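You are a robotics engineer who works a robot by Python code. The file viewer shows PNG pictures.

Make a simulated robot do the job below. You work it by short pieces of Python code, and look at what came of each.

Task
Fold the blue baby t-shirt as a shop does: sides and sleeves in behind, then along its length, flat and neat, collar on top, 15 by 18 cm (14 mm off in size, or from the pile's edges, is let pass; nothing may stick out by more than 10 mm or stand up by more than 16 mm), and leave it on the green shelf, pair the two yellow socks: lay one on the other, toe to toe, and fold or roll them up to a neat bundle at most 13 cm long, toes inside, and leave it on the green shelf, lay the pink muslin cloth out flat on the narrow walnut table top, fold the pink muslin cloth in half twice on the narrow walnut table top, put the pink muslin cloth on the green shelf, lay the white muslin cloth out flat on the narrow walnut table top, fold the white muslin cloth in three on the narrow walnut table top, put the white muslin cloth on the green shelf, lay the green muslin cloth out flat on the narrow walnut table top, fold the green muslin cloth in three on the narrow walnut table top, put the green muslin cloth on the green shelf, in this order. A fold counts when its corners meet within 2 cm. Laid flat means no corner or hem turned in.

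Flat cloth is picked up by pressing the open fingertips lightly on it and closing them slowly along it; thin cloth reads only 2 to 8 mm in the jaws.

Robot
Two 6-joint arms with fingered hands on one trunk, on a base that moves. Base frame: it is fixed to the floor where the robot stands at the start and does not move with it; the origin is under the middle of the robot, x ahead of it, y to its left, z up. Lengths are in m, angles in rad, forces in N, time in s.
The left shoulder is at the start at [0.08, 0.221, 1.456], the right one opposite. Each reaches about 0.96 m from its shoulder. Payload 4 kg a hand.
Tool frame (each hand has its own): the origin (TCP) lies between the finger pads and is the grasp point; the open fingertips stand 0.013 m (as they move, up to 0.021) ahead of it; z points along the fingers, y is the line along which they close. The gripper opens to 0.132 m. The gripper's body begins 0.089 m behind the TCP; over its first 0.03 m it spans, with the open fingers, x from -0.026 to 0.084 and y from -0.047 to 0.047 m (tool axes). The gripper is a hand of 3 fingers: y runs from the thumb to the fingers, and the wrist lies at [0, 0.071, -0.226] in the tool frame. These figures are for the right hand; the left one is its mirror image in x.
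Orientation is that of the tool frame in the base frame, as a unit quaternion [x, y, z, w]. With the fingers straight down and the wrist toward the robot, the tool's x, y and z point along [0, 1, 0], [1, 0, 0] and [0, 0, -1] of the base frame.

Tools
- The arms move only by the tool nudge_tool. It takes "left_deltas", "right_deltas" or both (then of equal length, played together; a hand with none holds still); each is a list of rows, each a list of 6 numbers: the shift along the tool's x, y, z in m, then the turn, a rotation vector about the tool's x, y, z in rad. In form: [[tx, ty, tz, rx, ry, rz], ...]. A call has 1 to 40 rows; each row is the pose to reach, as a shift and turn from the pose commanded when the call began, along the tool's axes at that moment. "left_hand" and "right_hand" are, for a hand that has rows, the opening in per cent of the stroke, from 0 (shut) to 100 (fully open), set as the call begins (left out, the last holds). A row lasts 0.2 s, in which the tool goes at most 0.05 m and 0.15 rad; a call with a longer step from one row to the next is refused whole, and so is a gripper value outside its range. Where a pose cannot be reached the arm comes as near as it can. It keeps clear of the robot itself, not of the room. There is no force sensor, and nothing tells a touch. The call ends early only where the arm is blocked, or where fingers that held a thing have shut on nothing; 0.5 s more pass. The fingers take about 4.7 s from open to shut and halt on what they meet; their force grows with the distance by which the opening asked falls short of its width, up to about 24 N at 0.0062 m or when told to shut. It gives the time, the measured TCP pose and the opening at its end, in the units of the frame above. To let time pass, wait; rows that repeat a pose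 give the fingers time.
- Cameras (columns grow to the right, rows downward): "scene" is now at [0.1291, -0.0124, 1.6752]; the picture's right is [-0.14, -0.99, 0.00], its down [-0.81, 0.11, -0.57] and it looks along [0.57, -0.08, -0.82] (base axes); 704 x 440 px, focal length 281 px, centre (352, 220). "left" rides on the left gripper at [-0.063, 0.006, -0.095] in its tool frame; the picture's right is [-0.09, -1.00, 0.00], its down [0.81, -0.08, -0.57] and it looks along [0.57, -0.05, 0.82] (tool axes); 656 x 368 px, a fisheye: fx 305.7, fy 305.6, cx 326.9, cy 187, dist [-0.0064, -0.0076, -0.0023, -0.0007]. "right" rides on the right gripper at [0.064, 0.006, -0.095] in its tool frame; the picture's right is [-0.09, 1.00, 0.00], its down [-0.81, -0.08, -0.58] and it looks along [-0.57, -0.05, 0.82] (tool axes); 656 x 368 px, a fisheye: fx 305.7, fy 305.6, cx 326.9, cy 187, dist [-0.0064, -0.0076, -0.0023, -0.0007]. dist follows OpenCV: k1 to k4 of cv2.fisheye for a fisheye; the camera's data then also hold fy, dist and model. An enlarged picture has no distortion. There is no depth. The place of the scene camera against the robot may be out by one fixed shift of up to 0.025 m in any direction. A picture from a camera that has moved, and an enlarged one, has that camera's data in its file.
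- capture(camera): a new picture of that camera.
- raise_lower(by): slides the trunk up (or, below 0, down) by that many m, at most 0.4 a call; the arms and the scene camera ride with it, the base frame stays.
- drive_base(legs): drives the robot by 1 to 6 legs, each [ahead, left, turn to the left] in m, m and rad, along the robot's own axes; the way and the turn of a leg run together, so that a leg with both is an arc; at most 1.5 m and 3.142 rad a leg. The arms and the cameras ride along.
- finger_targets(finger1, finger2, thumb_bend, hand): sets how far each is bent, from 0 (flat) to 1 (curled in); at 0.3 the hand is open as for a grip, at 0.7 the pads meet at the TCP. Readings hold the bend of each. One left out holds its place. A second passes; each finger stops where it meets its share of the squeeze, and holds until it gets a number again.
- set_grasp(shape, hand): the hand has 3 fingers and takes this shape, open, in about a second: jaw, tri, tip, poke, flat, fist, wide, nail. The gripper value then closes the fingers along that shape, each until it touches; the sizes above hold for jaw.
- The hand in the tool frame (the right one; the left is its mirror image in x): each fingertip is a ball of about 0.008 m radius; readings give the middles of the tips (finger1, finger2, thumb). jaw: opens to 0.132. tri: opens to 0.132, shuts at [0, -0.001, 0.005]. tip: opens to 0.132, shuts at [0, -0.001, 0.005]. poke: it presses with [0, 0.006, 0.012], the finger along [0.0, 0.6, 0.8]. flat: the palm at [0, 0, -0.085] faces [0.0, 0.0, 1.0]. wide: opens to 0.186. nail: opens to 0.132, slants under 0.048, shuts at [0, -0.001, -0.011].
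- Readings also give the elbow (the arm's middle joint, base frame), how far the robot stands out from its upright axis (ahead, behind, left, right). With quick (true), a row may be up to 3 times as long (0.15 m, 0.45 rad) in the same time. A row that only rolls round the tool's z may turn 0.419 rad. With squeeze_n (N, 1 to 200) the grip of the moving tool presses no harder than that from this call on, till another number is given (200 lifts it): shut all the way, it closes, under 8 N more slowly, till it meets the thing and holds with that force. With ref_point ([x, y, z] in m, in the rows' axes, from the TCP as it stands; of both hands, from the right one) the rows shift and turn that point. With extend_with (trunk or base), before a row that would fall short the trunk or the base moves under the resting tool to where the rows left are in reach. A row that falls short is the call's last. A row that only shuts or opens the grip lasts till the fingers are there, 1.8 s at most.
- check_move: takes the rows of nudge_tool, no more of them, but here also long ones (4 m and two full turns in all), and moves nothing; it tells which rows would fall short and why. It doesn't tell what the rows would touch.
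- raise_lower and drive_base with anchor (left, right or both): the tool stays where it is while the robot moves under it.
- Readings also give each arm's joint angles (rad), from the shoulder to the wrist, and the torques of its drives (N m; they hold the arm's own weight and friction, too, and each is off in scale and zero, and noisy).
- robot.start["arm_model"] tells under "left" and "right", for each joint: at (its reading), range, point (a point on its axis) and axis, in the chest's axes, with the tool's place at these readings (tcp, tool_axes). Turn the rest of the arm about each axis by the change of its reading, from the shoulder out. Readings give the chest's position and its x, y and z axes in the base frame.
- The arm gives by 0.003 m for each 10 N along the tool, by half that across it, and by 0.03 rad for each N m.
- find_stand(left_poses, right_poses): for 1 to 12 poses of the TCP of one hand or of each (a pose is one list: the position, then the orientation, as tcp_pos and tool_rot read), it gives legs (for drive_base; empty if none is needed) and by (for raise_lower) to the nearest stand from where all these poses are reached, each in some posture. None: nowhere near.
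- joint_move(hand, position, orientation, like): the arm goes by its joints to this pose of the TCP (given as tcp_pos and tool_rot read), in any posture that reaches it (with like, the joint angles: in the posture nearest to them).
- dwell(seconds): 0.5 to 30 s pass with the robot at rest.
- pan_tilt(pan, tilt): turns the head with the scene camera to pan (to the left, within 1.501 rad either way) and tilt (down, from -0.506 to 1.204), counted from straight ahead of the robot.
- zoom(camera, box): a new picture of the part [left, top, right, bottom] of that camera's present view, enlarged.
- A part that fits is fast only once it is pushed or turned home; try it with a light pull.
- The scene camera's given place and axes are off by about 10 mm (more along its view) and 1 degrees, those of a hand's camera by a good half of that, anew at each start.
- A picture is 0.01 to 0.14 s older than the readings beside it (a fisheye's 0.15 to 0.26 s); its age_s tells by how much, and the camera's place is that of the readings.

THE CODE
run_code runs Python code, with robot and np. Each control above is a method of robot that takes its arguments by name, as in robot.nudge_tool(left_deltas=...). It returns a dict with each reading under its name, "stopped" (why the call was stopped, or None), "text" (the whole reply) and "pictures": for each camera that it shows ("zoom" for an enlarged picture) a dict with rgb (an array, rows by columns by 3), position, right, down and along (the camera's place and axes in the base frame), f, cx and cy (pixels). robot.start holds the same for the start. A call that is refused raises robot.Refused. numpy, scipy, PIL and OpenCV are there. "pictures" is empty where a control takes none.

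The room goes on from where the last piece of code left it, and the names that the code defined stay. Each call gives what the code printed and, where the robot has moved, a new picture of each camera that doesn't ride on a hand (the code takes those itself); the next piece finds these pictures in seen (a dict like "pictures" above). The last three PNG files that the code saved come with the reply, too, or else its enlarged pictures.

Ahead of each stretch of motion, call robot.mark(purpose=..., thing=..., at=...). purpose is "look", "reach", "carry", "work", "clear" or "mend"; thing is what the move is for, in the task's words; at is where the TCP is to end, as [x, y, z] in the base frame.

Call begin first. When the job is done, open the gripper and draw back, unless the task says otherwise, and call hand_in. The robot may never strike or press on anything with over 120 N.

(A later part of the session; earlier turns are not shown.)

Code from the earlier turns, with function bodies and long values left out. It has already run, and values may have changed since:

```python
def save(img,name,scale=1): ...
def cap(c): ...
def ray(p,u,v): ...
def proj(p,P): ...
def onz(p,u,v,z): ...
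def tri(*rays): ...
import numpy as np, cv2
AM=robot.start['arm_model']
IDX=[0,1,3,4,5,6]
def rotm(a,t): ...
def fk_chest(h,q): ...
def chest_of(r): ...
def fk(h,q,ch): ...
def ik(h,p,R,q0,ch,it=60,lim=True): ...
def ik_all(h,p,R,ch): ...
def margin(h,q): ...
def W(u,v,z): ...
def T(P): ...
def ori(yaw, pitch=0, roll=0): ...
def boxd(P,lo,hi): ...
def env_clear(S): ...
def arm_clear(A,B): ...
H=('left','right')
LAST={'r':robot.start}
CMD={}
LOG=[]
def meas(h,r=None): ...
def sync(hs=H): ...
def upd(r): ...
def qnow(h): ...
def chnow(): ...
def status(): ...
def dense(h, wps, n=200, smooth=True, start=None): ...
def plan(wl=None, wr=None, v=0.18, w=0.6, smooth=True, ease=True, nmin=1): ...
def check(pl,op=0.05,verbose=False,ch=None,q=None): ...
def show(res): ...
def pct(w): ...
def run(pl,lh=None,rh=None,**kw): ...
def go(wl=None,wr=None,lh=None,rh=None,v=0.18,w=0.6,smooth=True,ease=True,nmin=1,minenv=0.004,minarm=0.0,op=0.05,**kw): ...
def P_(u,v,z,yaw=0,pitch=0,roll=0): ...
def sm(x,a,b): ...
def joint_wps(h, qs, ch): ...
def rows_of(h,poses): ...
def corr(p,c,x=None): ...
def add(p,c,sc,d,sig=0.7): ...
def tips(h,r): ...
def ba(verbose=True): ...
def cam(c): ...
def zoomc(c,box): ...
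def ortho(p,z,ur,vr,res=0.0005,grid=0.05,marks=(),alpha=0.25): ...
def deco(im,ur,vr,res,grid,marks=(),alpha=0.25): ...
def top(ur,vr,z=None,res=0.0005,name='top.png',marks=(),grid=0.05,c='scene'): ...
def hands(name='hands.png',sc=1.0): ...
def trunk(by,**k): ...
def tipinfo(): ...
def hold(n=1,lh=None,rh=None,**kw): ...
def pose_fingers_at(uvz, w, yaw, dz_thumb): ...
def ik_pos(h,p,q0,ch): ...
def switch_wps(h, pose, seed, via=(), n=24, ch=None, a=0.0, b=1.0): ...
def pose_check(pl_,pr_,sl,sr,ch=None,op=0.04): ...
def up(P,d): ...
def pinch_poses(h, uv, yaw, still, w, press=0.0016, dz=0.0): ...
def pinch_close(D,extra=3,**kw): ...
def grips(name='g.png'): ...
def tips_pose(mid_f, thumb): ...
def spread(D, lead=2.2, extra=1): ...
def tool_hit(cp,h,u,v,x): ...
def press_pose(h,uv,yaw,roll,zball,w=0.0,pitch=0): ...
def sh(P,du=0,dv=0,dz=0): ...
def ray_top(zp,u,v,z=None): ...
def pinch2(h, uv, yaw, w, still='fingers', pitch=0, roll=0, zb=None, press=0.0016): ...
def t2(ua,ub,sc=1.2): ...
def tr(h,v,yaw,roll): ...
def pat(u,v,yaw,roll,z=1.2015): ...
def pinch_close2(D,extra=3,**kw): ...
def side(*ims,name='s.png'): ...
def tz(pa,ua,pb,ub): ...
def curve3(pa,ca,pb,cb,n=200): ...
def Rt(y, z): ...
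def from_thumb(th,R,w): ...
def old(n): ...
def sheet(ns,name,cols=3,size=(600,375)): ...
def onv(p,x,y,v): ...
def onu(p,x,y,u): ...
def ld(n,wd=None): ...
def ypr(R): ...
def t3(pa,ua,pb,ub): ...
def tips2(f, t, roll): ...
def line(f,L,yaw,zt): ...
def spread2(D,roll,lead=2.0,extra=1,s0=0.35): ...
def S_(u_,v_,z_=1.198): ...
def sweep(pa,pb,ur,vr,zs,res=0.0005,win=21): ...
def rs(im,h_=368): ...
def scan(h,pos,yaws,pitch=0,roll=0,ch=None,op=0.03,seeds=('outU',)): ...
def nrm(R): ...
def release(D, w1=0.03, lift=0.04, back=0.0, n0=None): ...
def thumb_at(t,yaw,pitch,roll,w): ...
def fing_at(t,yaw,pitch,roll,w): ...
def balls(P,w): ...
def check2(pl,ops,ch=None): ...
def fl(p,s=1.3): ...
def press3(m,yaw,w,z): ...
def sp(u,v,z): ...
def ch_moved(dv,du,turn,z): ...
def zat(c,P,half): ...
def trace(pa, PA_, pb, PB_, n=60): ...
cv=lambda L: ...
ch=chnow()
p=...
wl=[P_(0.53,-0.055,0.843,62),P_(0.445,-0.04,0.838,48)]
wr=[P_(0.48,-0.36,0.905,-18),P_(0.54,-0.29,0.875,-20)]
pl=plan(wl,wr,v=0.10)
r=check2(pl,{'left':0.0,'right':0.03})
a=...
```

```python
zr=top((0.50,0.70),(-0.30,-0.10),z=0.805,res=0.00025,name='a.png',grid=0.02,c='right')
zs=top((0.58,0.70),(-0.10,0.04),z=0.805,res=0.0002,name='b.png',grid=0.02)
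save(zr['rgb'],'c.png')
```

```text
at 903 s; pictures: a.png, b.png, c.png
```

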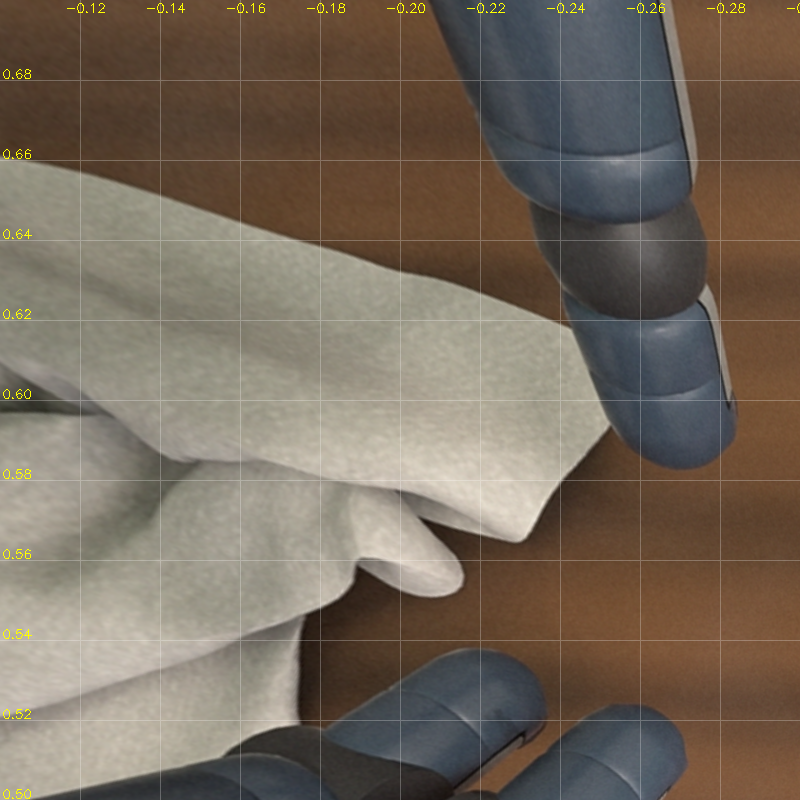

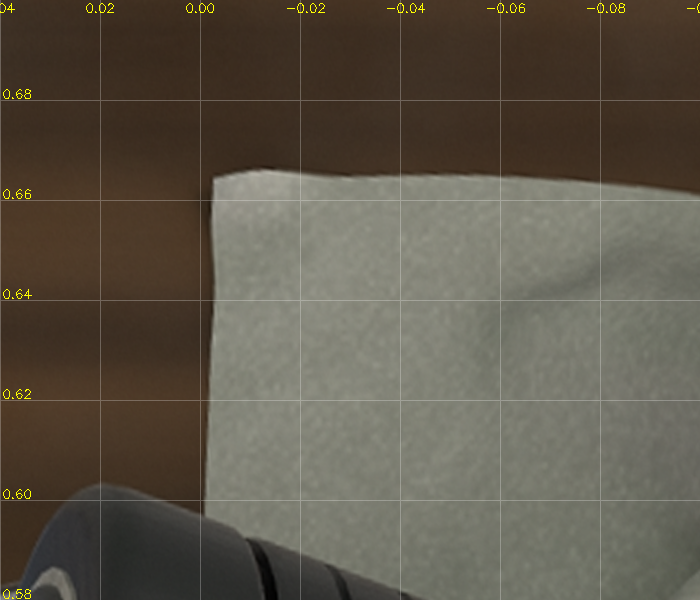

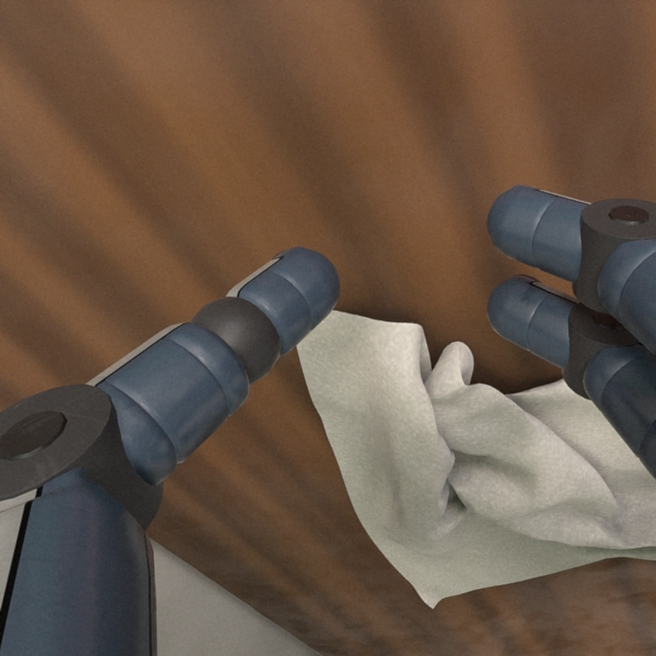

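```python
PL=pinch2('left',(0.628,-0.033),7,0.032,'fingers',0,0,zb=0.8088)
PR=pinch2('right',(0.5905,-0.2265),-18,0.030,'fingers',0,0,zb=0.8092)
print(balls(PL[0],0.032),balls(PR[0],0.03))
robot.mark(purpose='clear',thing='white muslin cloth',at=T(CMD['left'][0]).tolist() and (CMD['left'][0]+np.array([0,0,0.025])).tolist())
release({'left':1},0.032,0.025)
robot.mark(purpose='reach',thing='white muslin cloth',at=PL[0][0].tolist())
wl=[P_(0.55,-0.03,0.864,25),up(PL[0],0.028)]
wr=[P_(0.58,-0.26,0.865,-19),up(PR[0],0.030)]
pl=plan(wl,wr,v=0.16); r=check2(pl,{'left':0.032,'right':0.03})
if r[0]<0.002 and r[1]>0.003 and r[2]>0.0:
    run(pl,None,0.030); status(); a,b=hands(sc=1.2)
    ia=ortho(a,0.805,(0.58,0.70),(-0.09,0.03),res=0.0002,grid=0.02,marks=balls(PL[0],0.032))
    ib=ortho(b,0.805,(0.54,0.66),(-0.29,-0.17),res=0.0002,grid=0.02,marks=balls(PR[0],0.03))
    side(ia,ib)
```

```text
[[0.63, -0.0448, 0.8088], [0.627, -0.021, 0.8088], [0.6771, -0.027, 0.8098]] [[0.5873, -0.2381, 0.8092], [0.5947, -0.2152, 0.8092], [0.6357, -0.2412, 0.8102]]
ik 0.0 mar 0.04 (0.028, 'wrist', 'shelf', 'right', 4) (0.068, 'wrist', 'wrist', 5) 9 {'left': [-0.03, 0.34, 1.37, -0.11, -1.02, -2.97], 'right': [-0.5, 0.41, 1.26, -0.52, -1.2, -2.25]}
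left uvz [ 0.6518 -0.0288  0.8408] err mm [-0.5  1.2 -1. ] rot err 0.004 w 0.0323 q [-0.03  0.32  1.4  -0.12 -1.02 -2.96]
right uvz [ 0.6122 -0.234   0.8425] err mm [-0.7 -0.3 -1.7] rot err 0.006 w 0.0302 q [-0.5   0.4   1.28 -0.53 -1.21 -2.25]
clock 908.0 chest z 1.3998 stopped None
at 908 s; pictures: scene, hands.png, s.png
```

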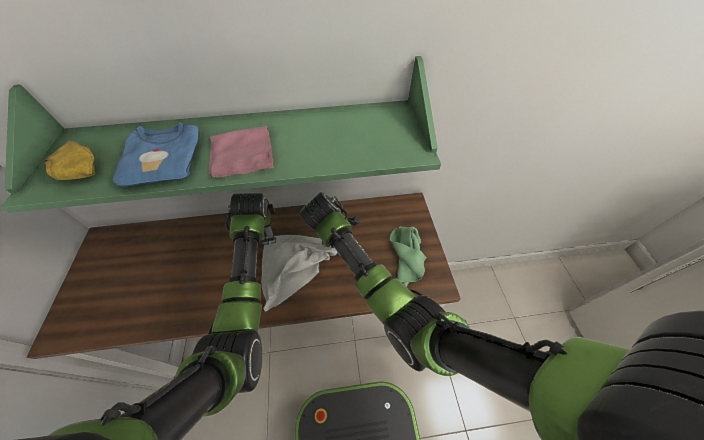

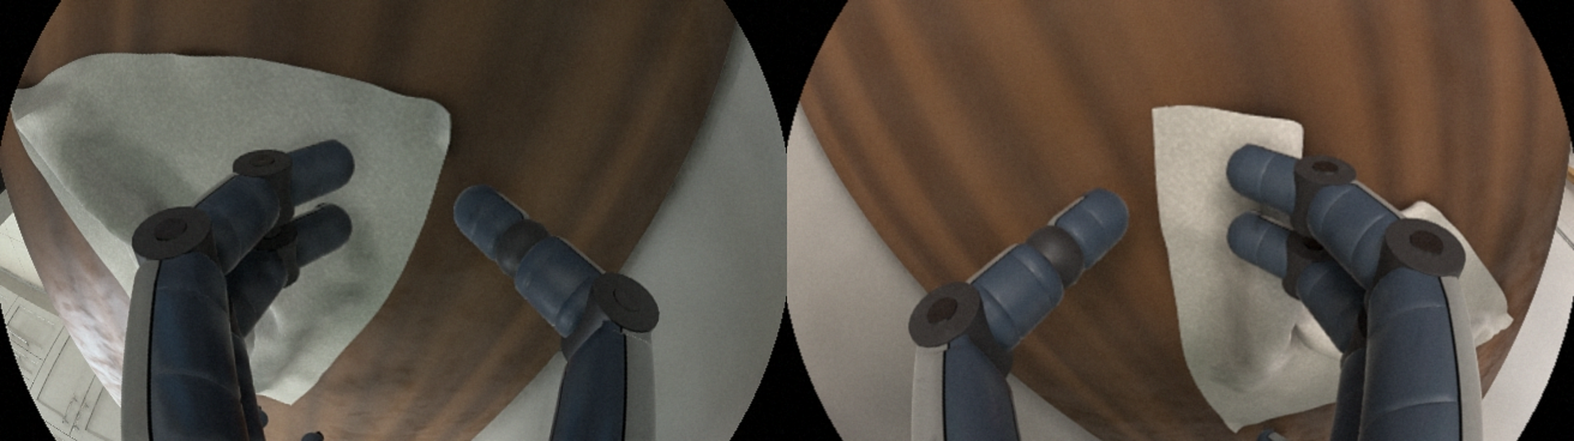

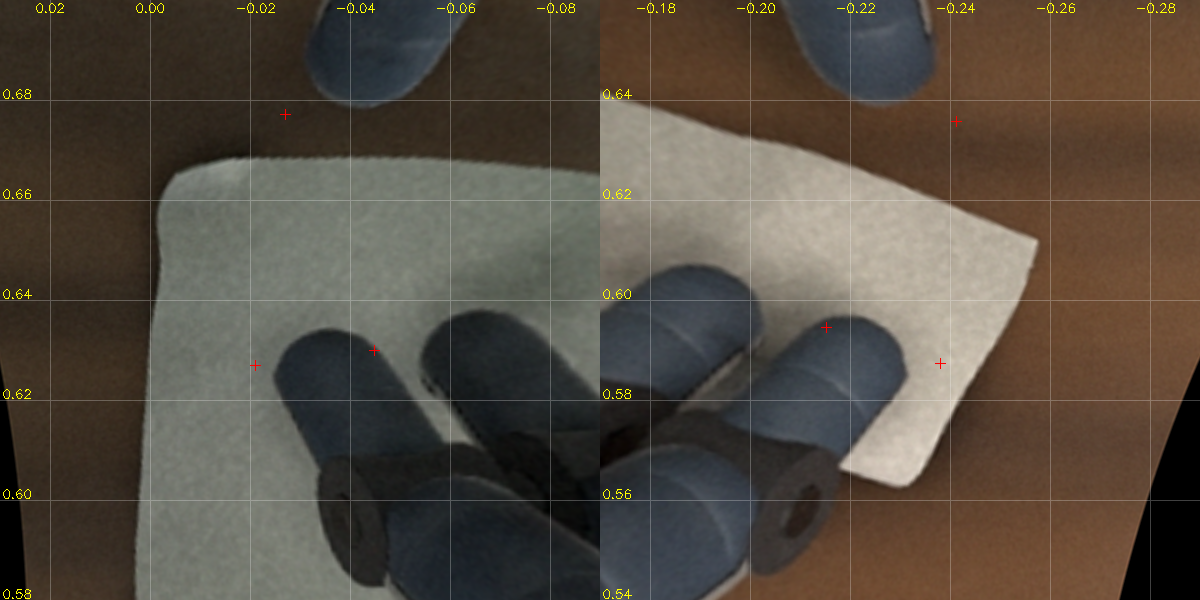

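```python
PL=pinch2('left',(0.6315,-0.031),7,0.032,'fingers',0,0,zb=0.8088)
PR=pinch2('right',(0.5905,-0.2208),-19,0.030,'fingers',0,0,zb=0.8092)
robot.mark(purpose='reach',thing='white muslin cloth',at=PL[1][0].tolist())
go([up(PL[0],0.008),PL[0]],[up(PR[0],0.008),PR[0]],v=0.05)
pinch_close({'left':PL,'right':PR},extra=3)
status()
robot.mark(purpose='work',thing='white muslin cloth',at=up(PL[1],0.035)[0].tolist())
l1=T(PL[1][0]);r1=T(PR[1][0])
go([P_(l1[0]-0.012,l1[1]-0.008,0.85,7)],[P_(r1[0]-0.004,r1[1]-0.006,0.85,-16)],v=0.06)
status(); a,b=hands(sc=1.2)
```

```text
left uvz [ 0.6382 -0.0299  0.8158] err mm [0.7 0.3 2. ] rot err 0.009 w 0.0 q [-0.04  0.28  1.38 -0.12 -0.96 -2.95]
right uvz [ 0.5974 -0.2229  0.816 ] err mm [ 1.2 -0.1  1.8] rot err 0.006 w 0.0 q [-0.54  0.38  1.23 -0.57 -1.17 -2.16]
clock 911.9 chest z 1.3998 stopped None
left uvz [ 0.6253 -0.0374  0.8493] err mm [-0.1  0.9 -0.7] rot err 0.005 w 0.0 q [-0.05  0.25  1.52 -0.13 -1.08 -2.95]
right uvz [ 0.5918 -0.229   0.8484] err mm [-0.4 -0.3 -1.6] rot err 0.008 w 0.0 q [-0.52  0.35  1.37 -0.52 -1.25 -2.28]
clock 913.9 chest z 1.3998 stopped None
at 914 s; pictures: scene, hands.png
```

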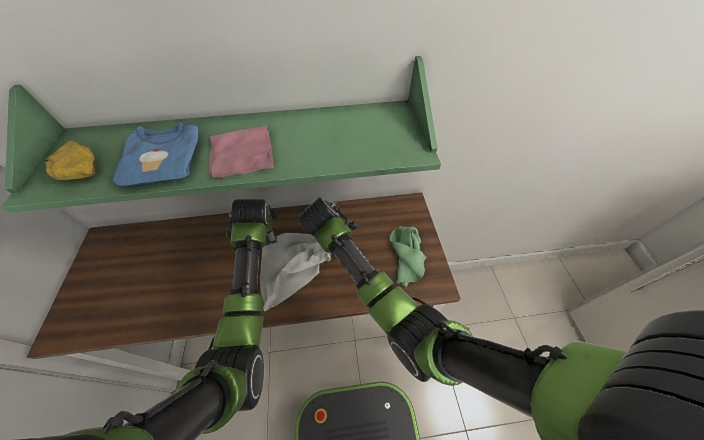

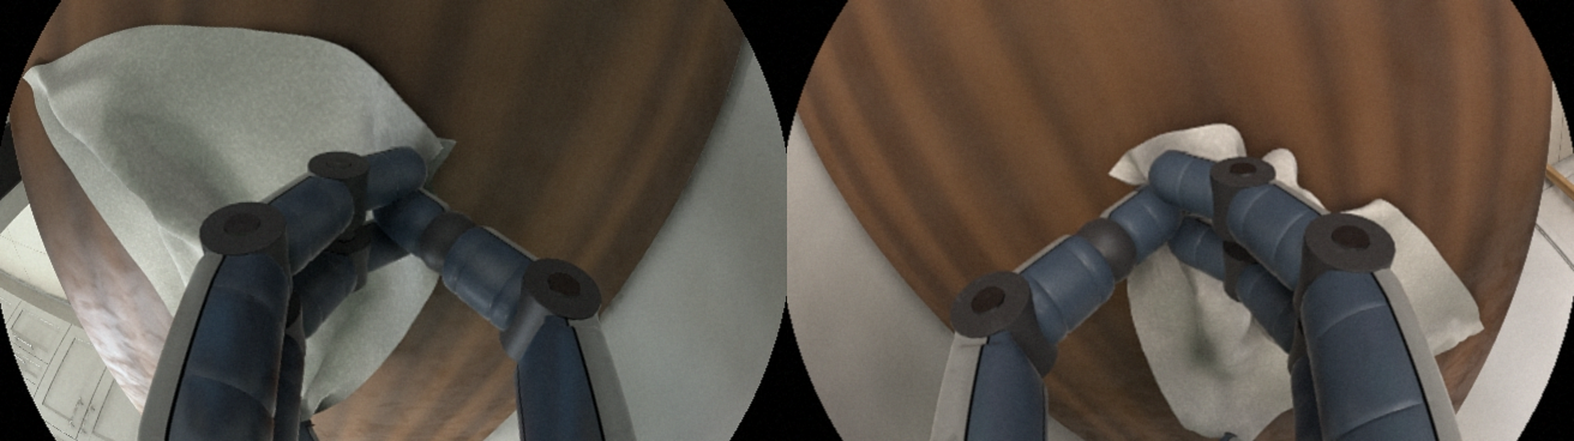

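```python
tipinfo()
top((0.38,0.72),(-0.32,0.06),res=0.0004)
grips()
za=zat('left',(0.592,-0.229,0.83),60) if False else None
```

```text
left tips uvz [[0.6218, -0.0256, 0.844], [0.6266, -0.0495, 0.8438], [0.6239, -0.0376, 0.8467]] bend [0.72, 0.73, 0.7] tq [0.74, 14.81, -0.35, 8.83, -0.14, 0.51, -0.1]
right tips uvz [[0.5882, -0.2402, 0.8444], [0.5912, -0.2163, 0.8427], [0.5978, -0.231, 0.8441]] bend [0.73, 0.71, 0.7] tq [-1.31, 16.88, 0.09, 8.54, -0.54, 0.17, -0.16]
at 914 s; pictures: top.png, g.png
```

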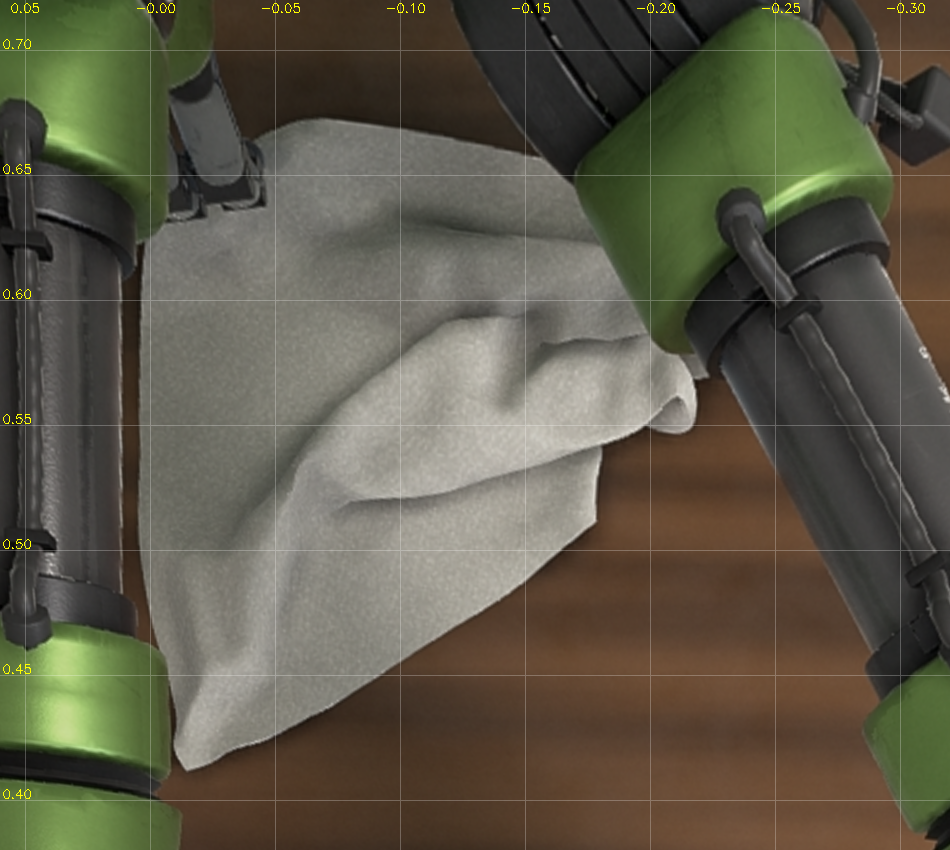

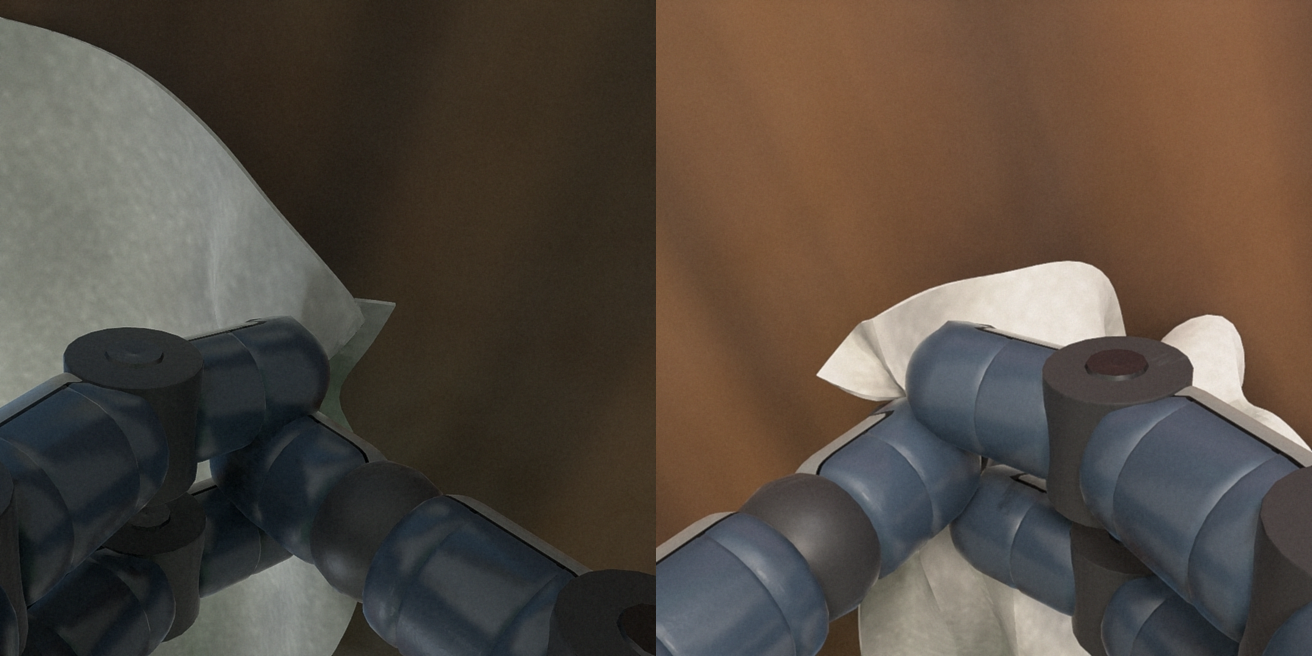

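```python
za=zoomc('right',[320,300,440,368]); zb=zoomc('left',[200,290,330,368])
side(za['rgb'],zb['rgb'])
# history of bend readings at earlier successful pinches
for L in LOG[-400:]:
    if L.get('left_grip_width',1)<0.004 or L.get('right_grip_width',1)<0.004:
        if L['clock']>780: print(L['clock'],np.round(T(np.array(L['left_tcp_pos'])),3),L['left_grip_width'],L['left_bend'],np.round(T(np.array(L['right_tcp_pos'])),3),L['right_grip_width'],L['right_bend'])
```

```text
781.2 [ 0.353 -0.009  0.805] 0.0 [0.71, 0.71, 0.7] [ 0.426 -0.05   0.872] 0.0074 [0.68, 0.68, 0.68]
783.7 [ 0.381 -0.009  0.827] 0.0 [0.71, 0.71, 0.7] [ 0.426 -0.05   0.872] 0.0074 [0.68, 0.68, 0.68]
787.5 [ 0.515 -0.003  0.923] 0.0 [0.71, 0.71, 0.7] [ 0.47  -0.185  0.865] 0.0074 [0.68, 0.68, 0.68]
793.8 [ 0.622 -0.001  0.858] 0.0 [0.71, 0.71, 0.7] [ 0.47  -0.186  0.864] 0.0074 [0.68, 0.68, 0.68]
797.7 [ 0.42  -0.001  0.831] 0.0 [0.71, 0.71, 0.7] [ 0.47  -0.185  0.865] 0.0074 [0.68, 0.68, 0.68]
822.3 [ 0.354 -0.004  0.805] 0.0 [0.71, 0.71, 0.7] [0.424 0.003 0.817] 0.0258 [0.62, 0.62, 0.62]
825.5 [ 0.384 -0.009  0.889] 0.0 [0.71, 0.71, 0.7] [ 0.429 -0.24   0.9  ] 0.0266 [0.62, 0.62, 0.62]
834.2 [ 0.464 -0.04   0.99 ] 0.0 [0.71, 0.71, 0.7] [ 0.429 -0.24   0.9  ] 0.0266 [0.62, 0.62, 0.62]
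836.7 [ 0.465 -0.04   1.134] 0.0 [0.71, 0.71, 0.7] [ 0.43  -0.24   1.044] 0.0266 [0.62, 0.62, 0.62]
845.8 [ 0.59  -0.053  1.216] 0.0 [0.71, 0.71, 0.7] [ 0.43  -0.24   1.045] 0.0266 [0.62, 0.62, 0.62]
880.8 [ 0.693 -0.213  0.815] 0.0 [0.72, 0.71, 0.7] [ 0.439 -0.421  0.924] 0.0266 [0.62, 0.62, 0.62]
882.5 [ 0.687 -0.199  0.836] 0.0 [0.72, 0.71, 0.7] [ 0.439 -0.421  0.924] 0.0266 [0.62, 0.62, 0.62]
884.6 [ 0.645 -0.164  0.862] 0.0 [0.72, 0.72, 0.71] [ 0.439 -0.421  0.924] 0.0266 [0.62, 0.62, 0.62]
898.2 [ 0.599 -0.102  0.815] 0.0 [0.71, 0.71, 0.7] [ 0.439 -0.421  0.924] 0.0266 [0.62, 0.62, 0.62]
899.8 [ 0.598 -0.082  0.843] 0.0 [0.71, 0.71, 0.7] [ 0.439 -0.421  0.924] 0.0266 [0.62, 0.62, 0.62]
902.7 [ 0.446 -0.039  0.837] 0.0 [0.71, 0.71, 0.7] [ 0.539 -0.29   0.873] 0.0339 [0.6, 0.6, 0.59]
911.9 [ 0.638 -0.03   0.816] 0.0 [0.71, 0.72, 0.7] [ 0.597 -0.223  0.816] 0.0 [0.73, 0.71, 0.7]
913.9 [ 0.625 -0.037  0.849] 0.0 [0.72, 0.73, 0.7] [ 0.592 -0.229  0.848] 0.0 [0.73, 0.71, 0.7]
at 914 s; pictures: s.png
```

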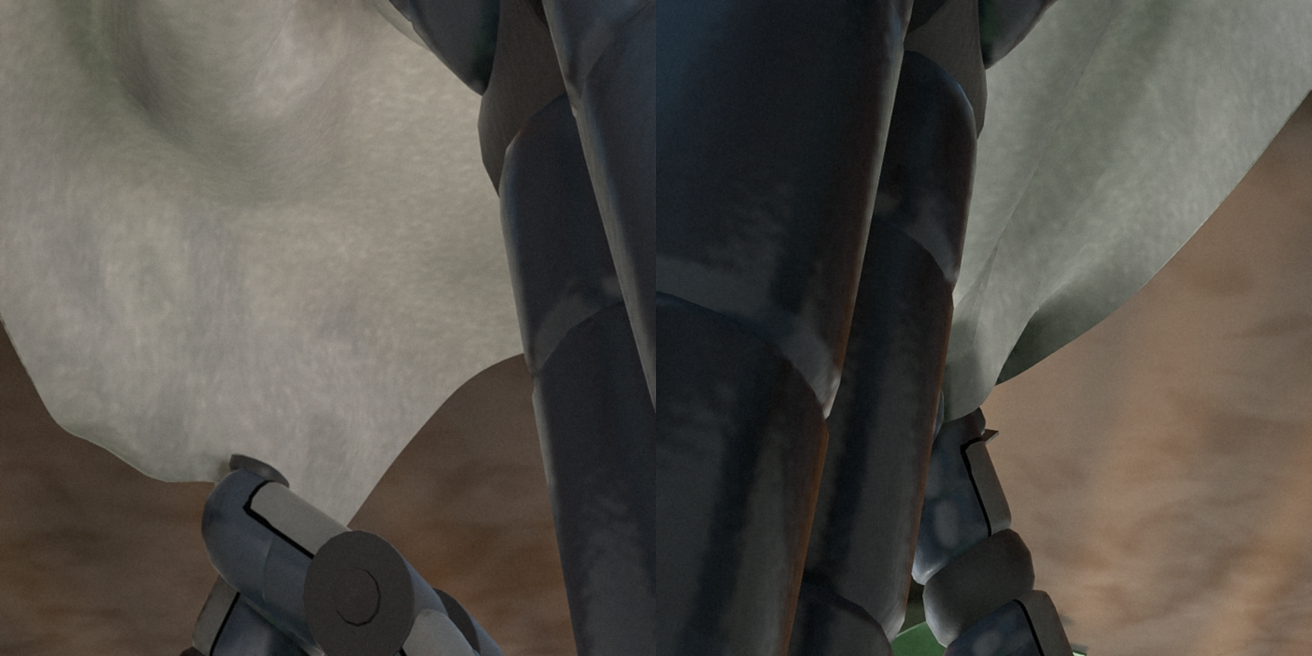

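```python
za=zoomc('right',[340,330,395,368]); zb=zoomc('left',[235,325,290,368])
side(np.ascontiguousarray(za['rgb'][::-1,::-1]),np.ascontiguousarray(zb['rgb'][::-1,::-1]))
a=zoomc('left',[295,95,395,215]);b=zoomc('right',[260,95,360,215])
ia=np.clip(a['rgb'].astype(float)*1.9,0,255).astype(np.uint8)
side(ia,b['rgb'],name='g.png')
```

```text
at 914 s; pictures: s.png, g.png
```

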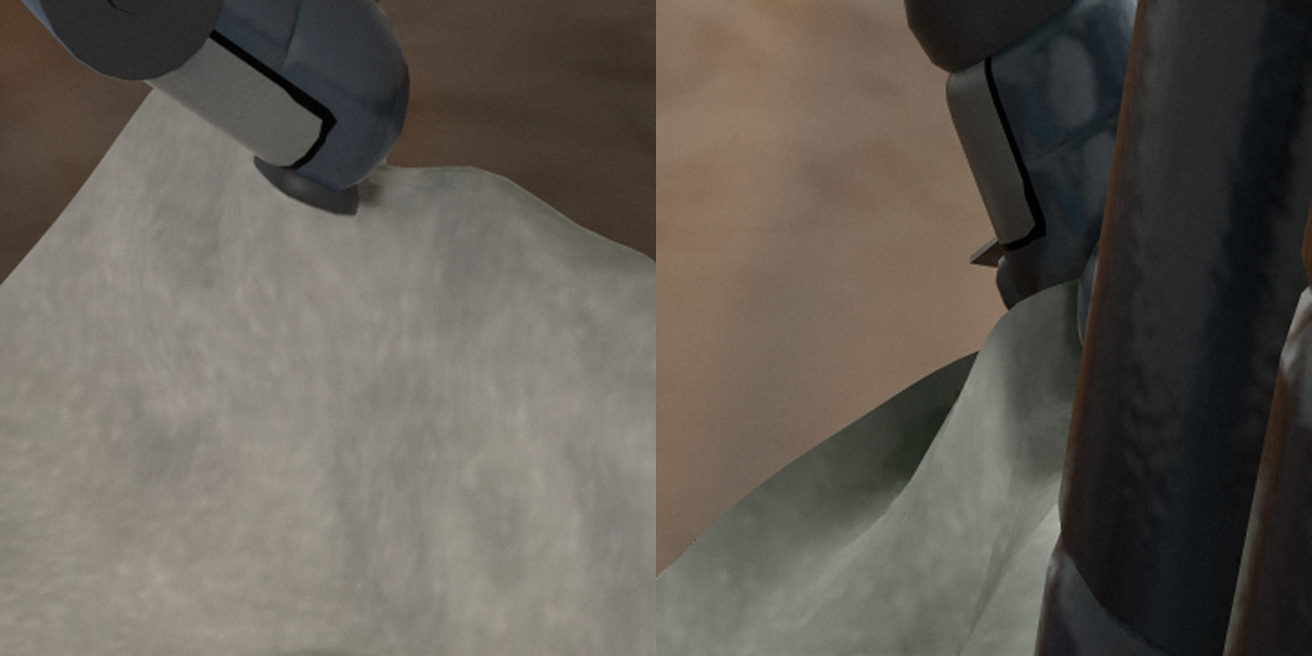

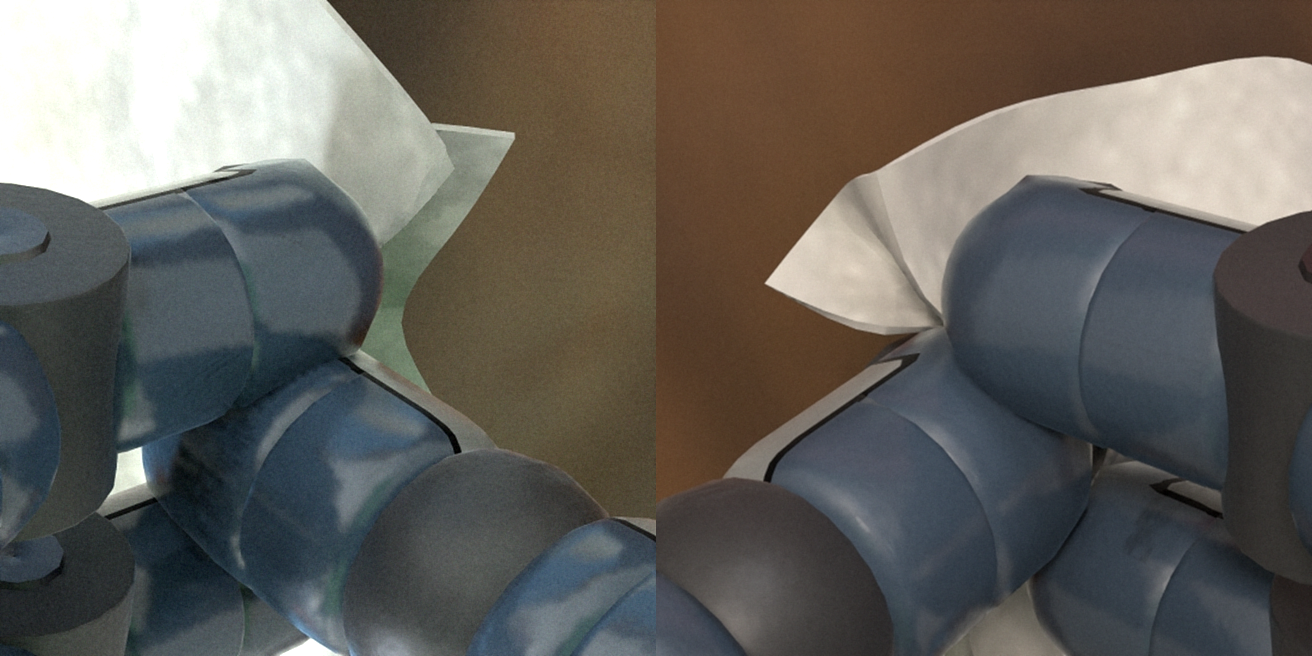

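```python
robot.mark(purpose='work',thing='white muslin cloth',at=W(0.42,-0.125,1.03).tolist())
wl=[P_(0.53,-0.075,0.875,6),P_(0.46,-0.105,0.95,5),P_(0.42,-0.122,1.03,5)]
wr=[P_(0.515,-0.272,0.875,-10),P_(0.455,-0.304,0.95,-6),P_(0.42,-0.322,1.03,-5)]
pl=plan(wl,wr,v=0.10); r=check2(pl,{'left':0.0,'right':0.0})
if r[0]<0.002 and r[1]>0.003 and r[2]>0.0:
    run(pl); status(); a,b=hands(sc=1.2); z=zoomc('scene',[240,180,420,330]); save(z['rgb'],'a.png')
    print(LAST['r']['left_bend'],LAST['r']['right_bend'])
```

```text
ik 0.0 mar 0.05 (0.036, 'wrist', 'shelf', 'left', 0) (0.06, 'wrist', 'wrist', 0) 18 {'left': [-0.37, -0.01, 2.43, -0.29, -1.76, -2.84], 'right': [-0.51, 0.03, 2.38, -0.38, -1.79, -2.75]}
left uvz [ 0.4199 -0.1213  1.029 ] err mm [-0.1  0.7 -1. ] rot err 0.004 w 0.0 q [-0.38 -0.02  2.44 -0.3  -1.76 -2.84]
right uvz [ 0.42   -0.3221  1.0284] err mm [ 0.  -0.1 -1.6] rot err 0.008 w 0.0 q [-0.51  0.03  2.38 -0.39 -1.79 -2.74]
clock 918.1 chest z 1.3998 stopped None
[0.72, 0.72, 0.73] [0.73, 0.71, 0.7]
at 919 s; pictures: scene, hands.png, a.png
```

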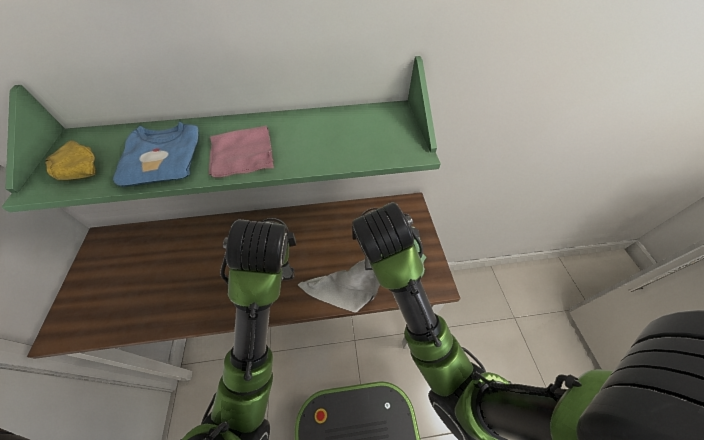

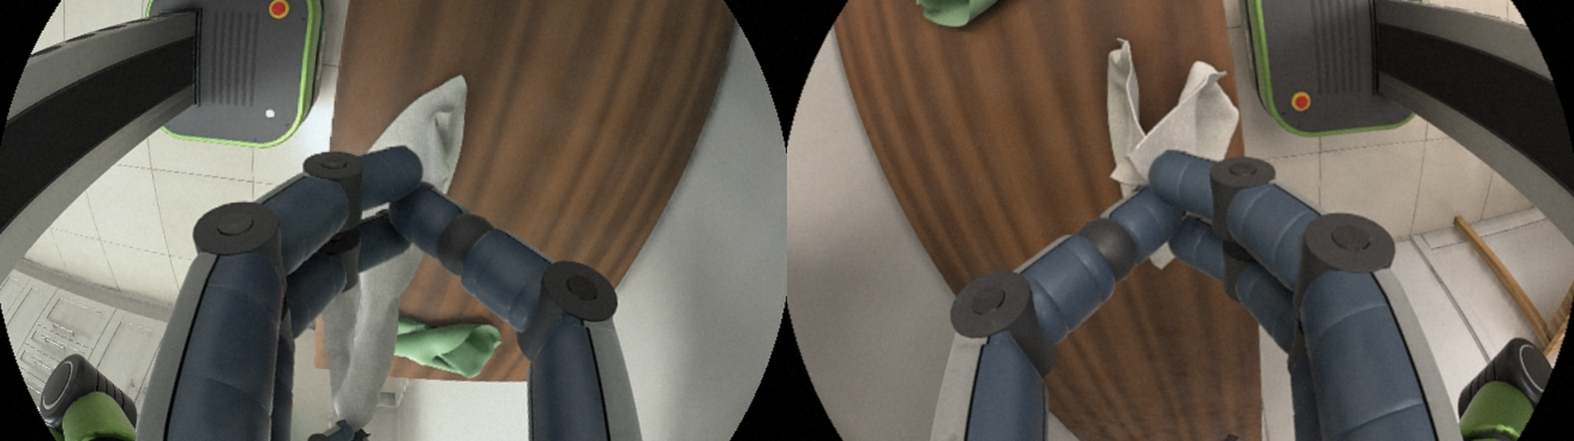

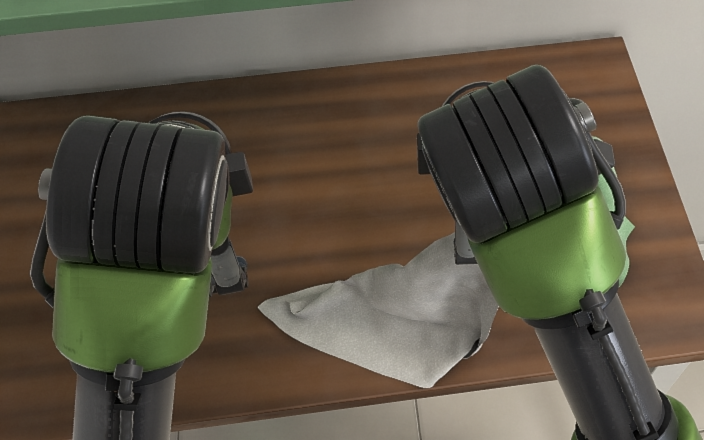

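```python
zs=zoomc('scene',[290,245,400,320]); zr=zoomc('right',[240,10,400,170]); zl=zoomc('left',[250,40,410,368])
save(zs['rgb'],'a.png',1.6); save(zr['rgb'],'b.png',1.4); save(np.clip(zl['rgb']*1.4,0,255).astype(np.uint8),'c.png',1.4)
```

```text
at 922 s; pictures: a.png, b.png, c.png
```

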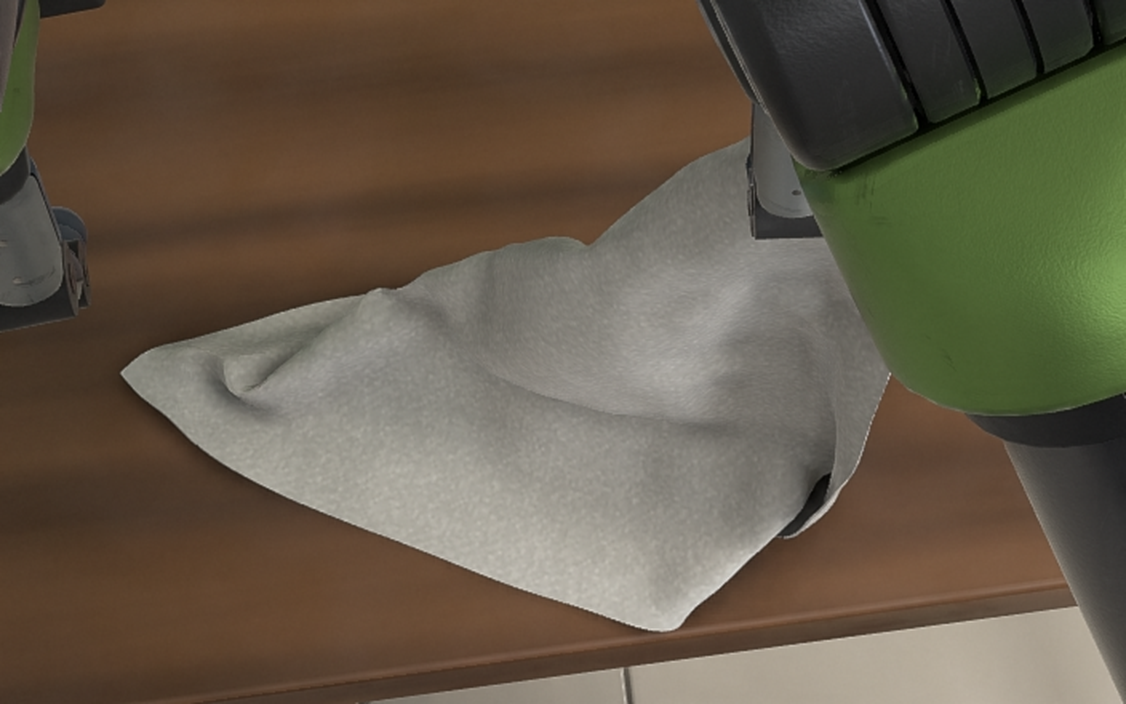

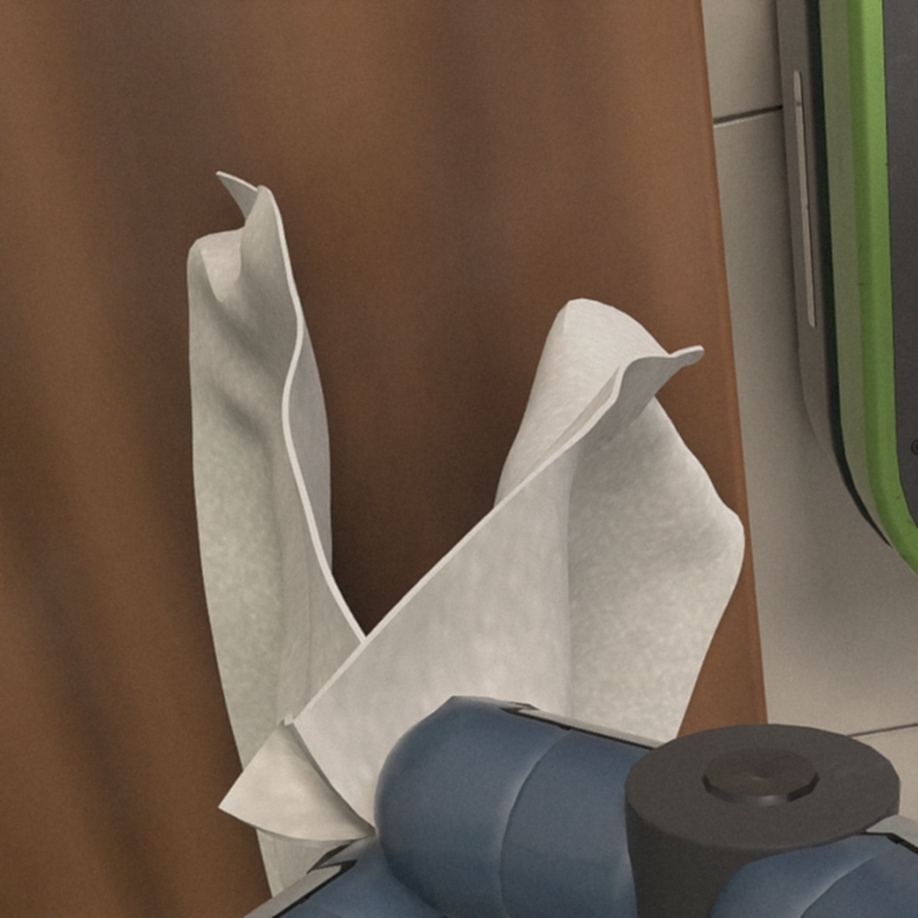

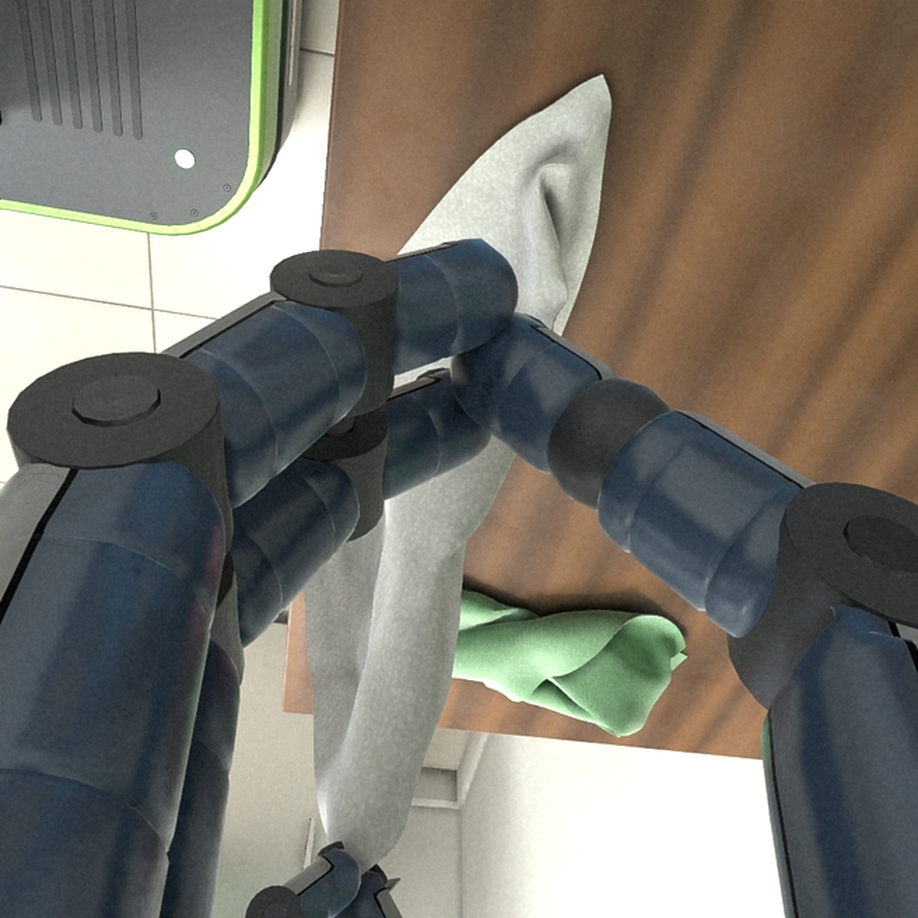

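```python
robot.mark(purpose='mend',thing='white muslin cloth',at=W(0.345,-0.385,0.865).tolist())
wr=[P_(0.465,-0.31,1.06,-2,16),P_(0.515,-0.295,1.062,0,30)]
wl=[P_(0.43,-0.09,1.00,10),P_(0.45,-0.06,0.95,15)]
pl=plan(wl,wr,v=0.12); r=check2(pl,{'left':0.05,'right':0.0})
if r[0]<0.002 and r[1]>0.003 and r[2]>0.0:
    run(pl,0.05,None); status(); a,b=hands(sc=1.2); z=zoomc('scene',[260,180,420,320]); save(z['rgb'],'a.png')
```

```text
ik 0.0 mar 0.14 (0.035, 'thumb', 'shelf', 'right', 6) (0.082, 'wrist', 'wrist', 0) 7 {'left': [-0.18, -0.1, 2.24, -0.28, -1.49, -2.78], 'right': [-0.58, -0.02, 2.31, -0.59, -1.2, -2.68]}
left uvz [ 0.4494 -0.0591  0.9494] err mm [-0.6  0.9 -0.6] rot err 0.005 w 0.0499 q [-0.18 -0.11  2.25 -0.28 -1.49 -2.78]
right uvz [ 0.5145 -0.2947  1.0607] err mm [-0.5  0.3 -1.3] rot err 0.002 w 0.0 q [-0.58 -0.03  2.32 -0.59 -1.2  -2.68]
clock 923.6 chest z 1.3998 stopped None
at 924 s; pictures: scene, hands.png, a.png
```

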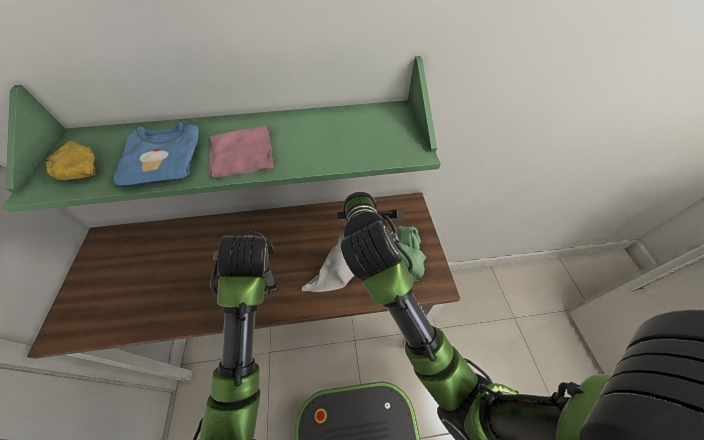

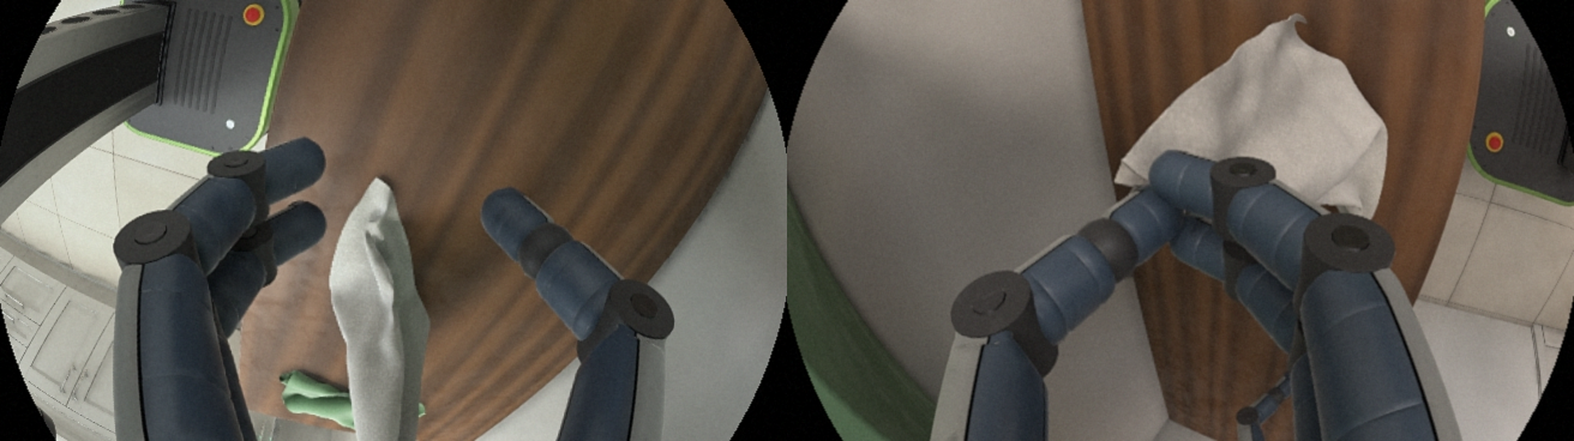

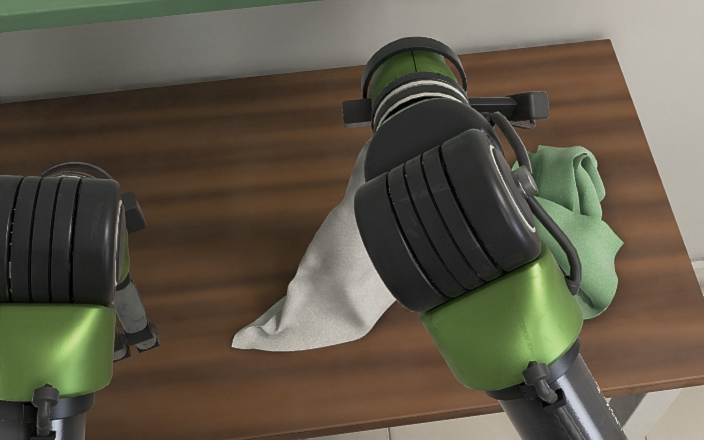

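```python
zr=zoomc('right',[260,0,520,200]); zl=zoomc('left',[240,130,400,368])
save(zr['rgb'],'b.png',1.4); save(np.clip(zl['rgb']*1.4,0,255).astype(np.uint8),'c.png',1.4)
for px in [(428/1.2,325/1.2),(330/1.2,290/1.2),(383/1.2,178/1.2)]:
    print(T(onz(a,px[0],px[1],0.805)))
for px in [((1297-787)/1.2,14/1.2),((1385-787)/1.2,130/1.2)]:
    print([np.round(T(onz(b,px[0],px[1],z)),3) for z in (0.805,0.83,0.86)])
```

```text
[ 0.5596 -0.2643  0.805 ]
[ 0.4534 -0.2488  0.805 ]
[ 0.4618 -0.1223  0.805 ]
[array([ 0.54 , -0.342,  0.805]), array([ 0.534, -0.343,  0.83 ]), array([ 0.527, -0.344,  0.86 ])]
[array([ 0.455, -0.246,  0.805]), array([ 0.455, -0.255,  0.83 ]), array([ 0.456, -0.264,  0.86 ])]
at 927 s; pictures: b.png, c.png
```

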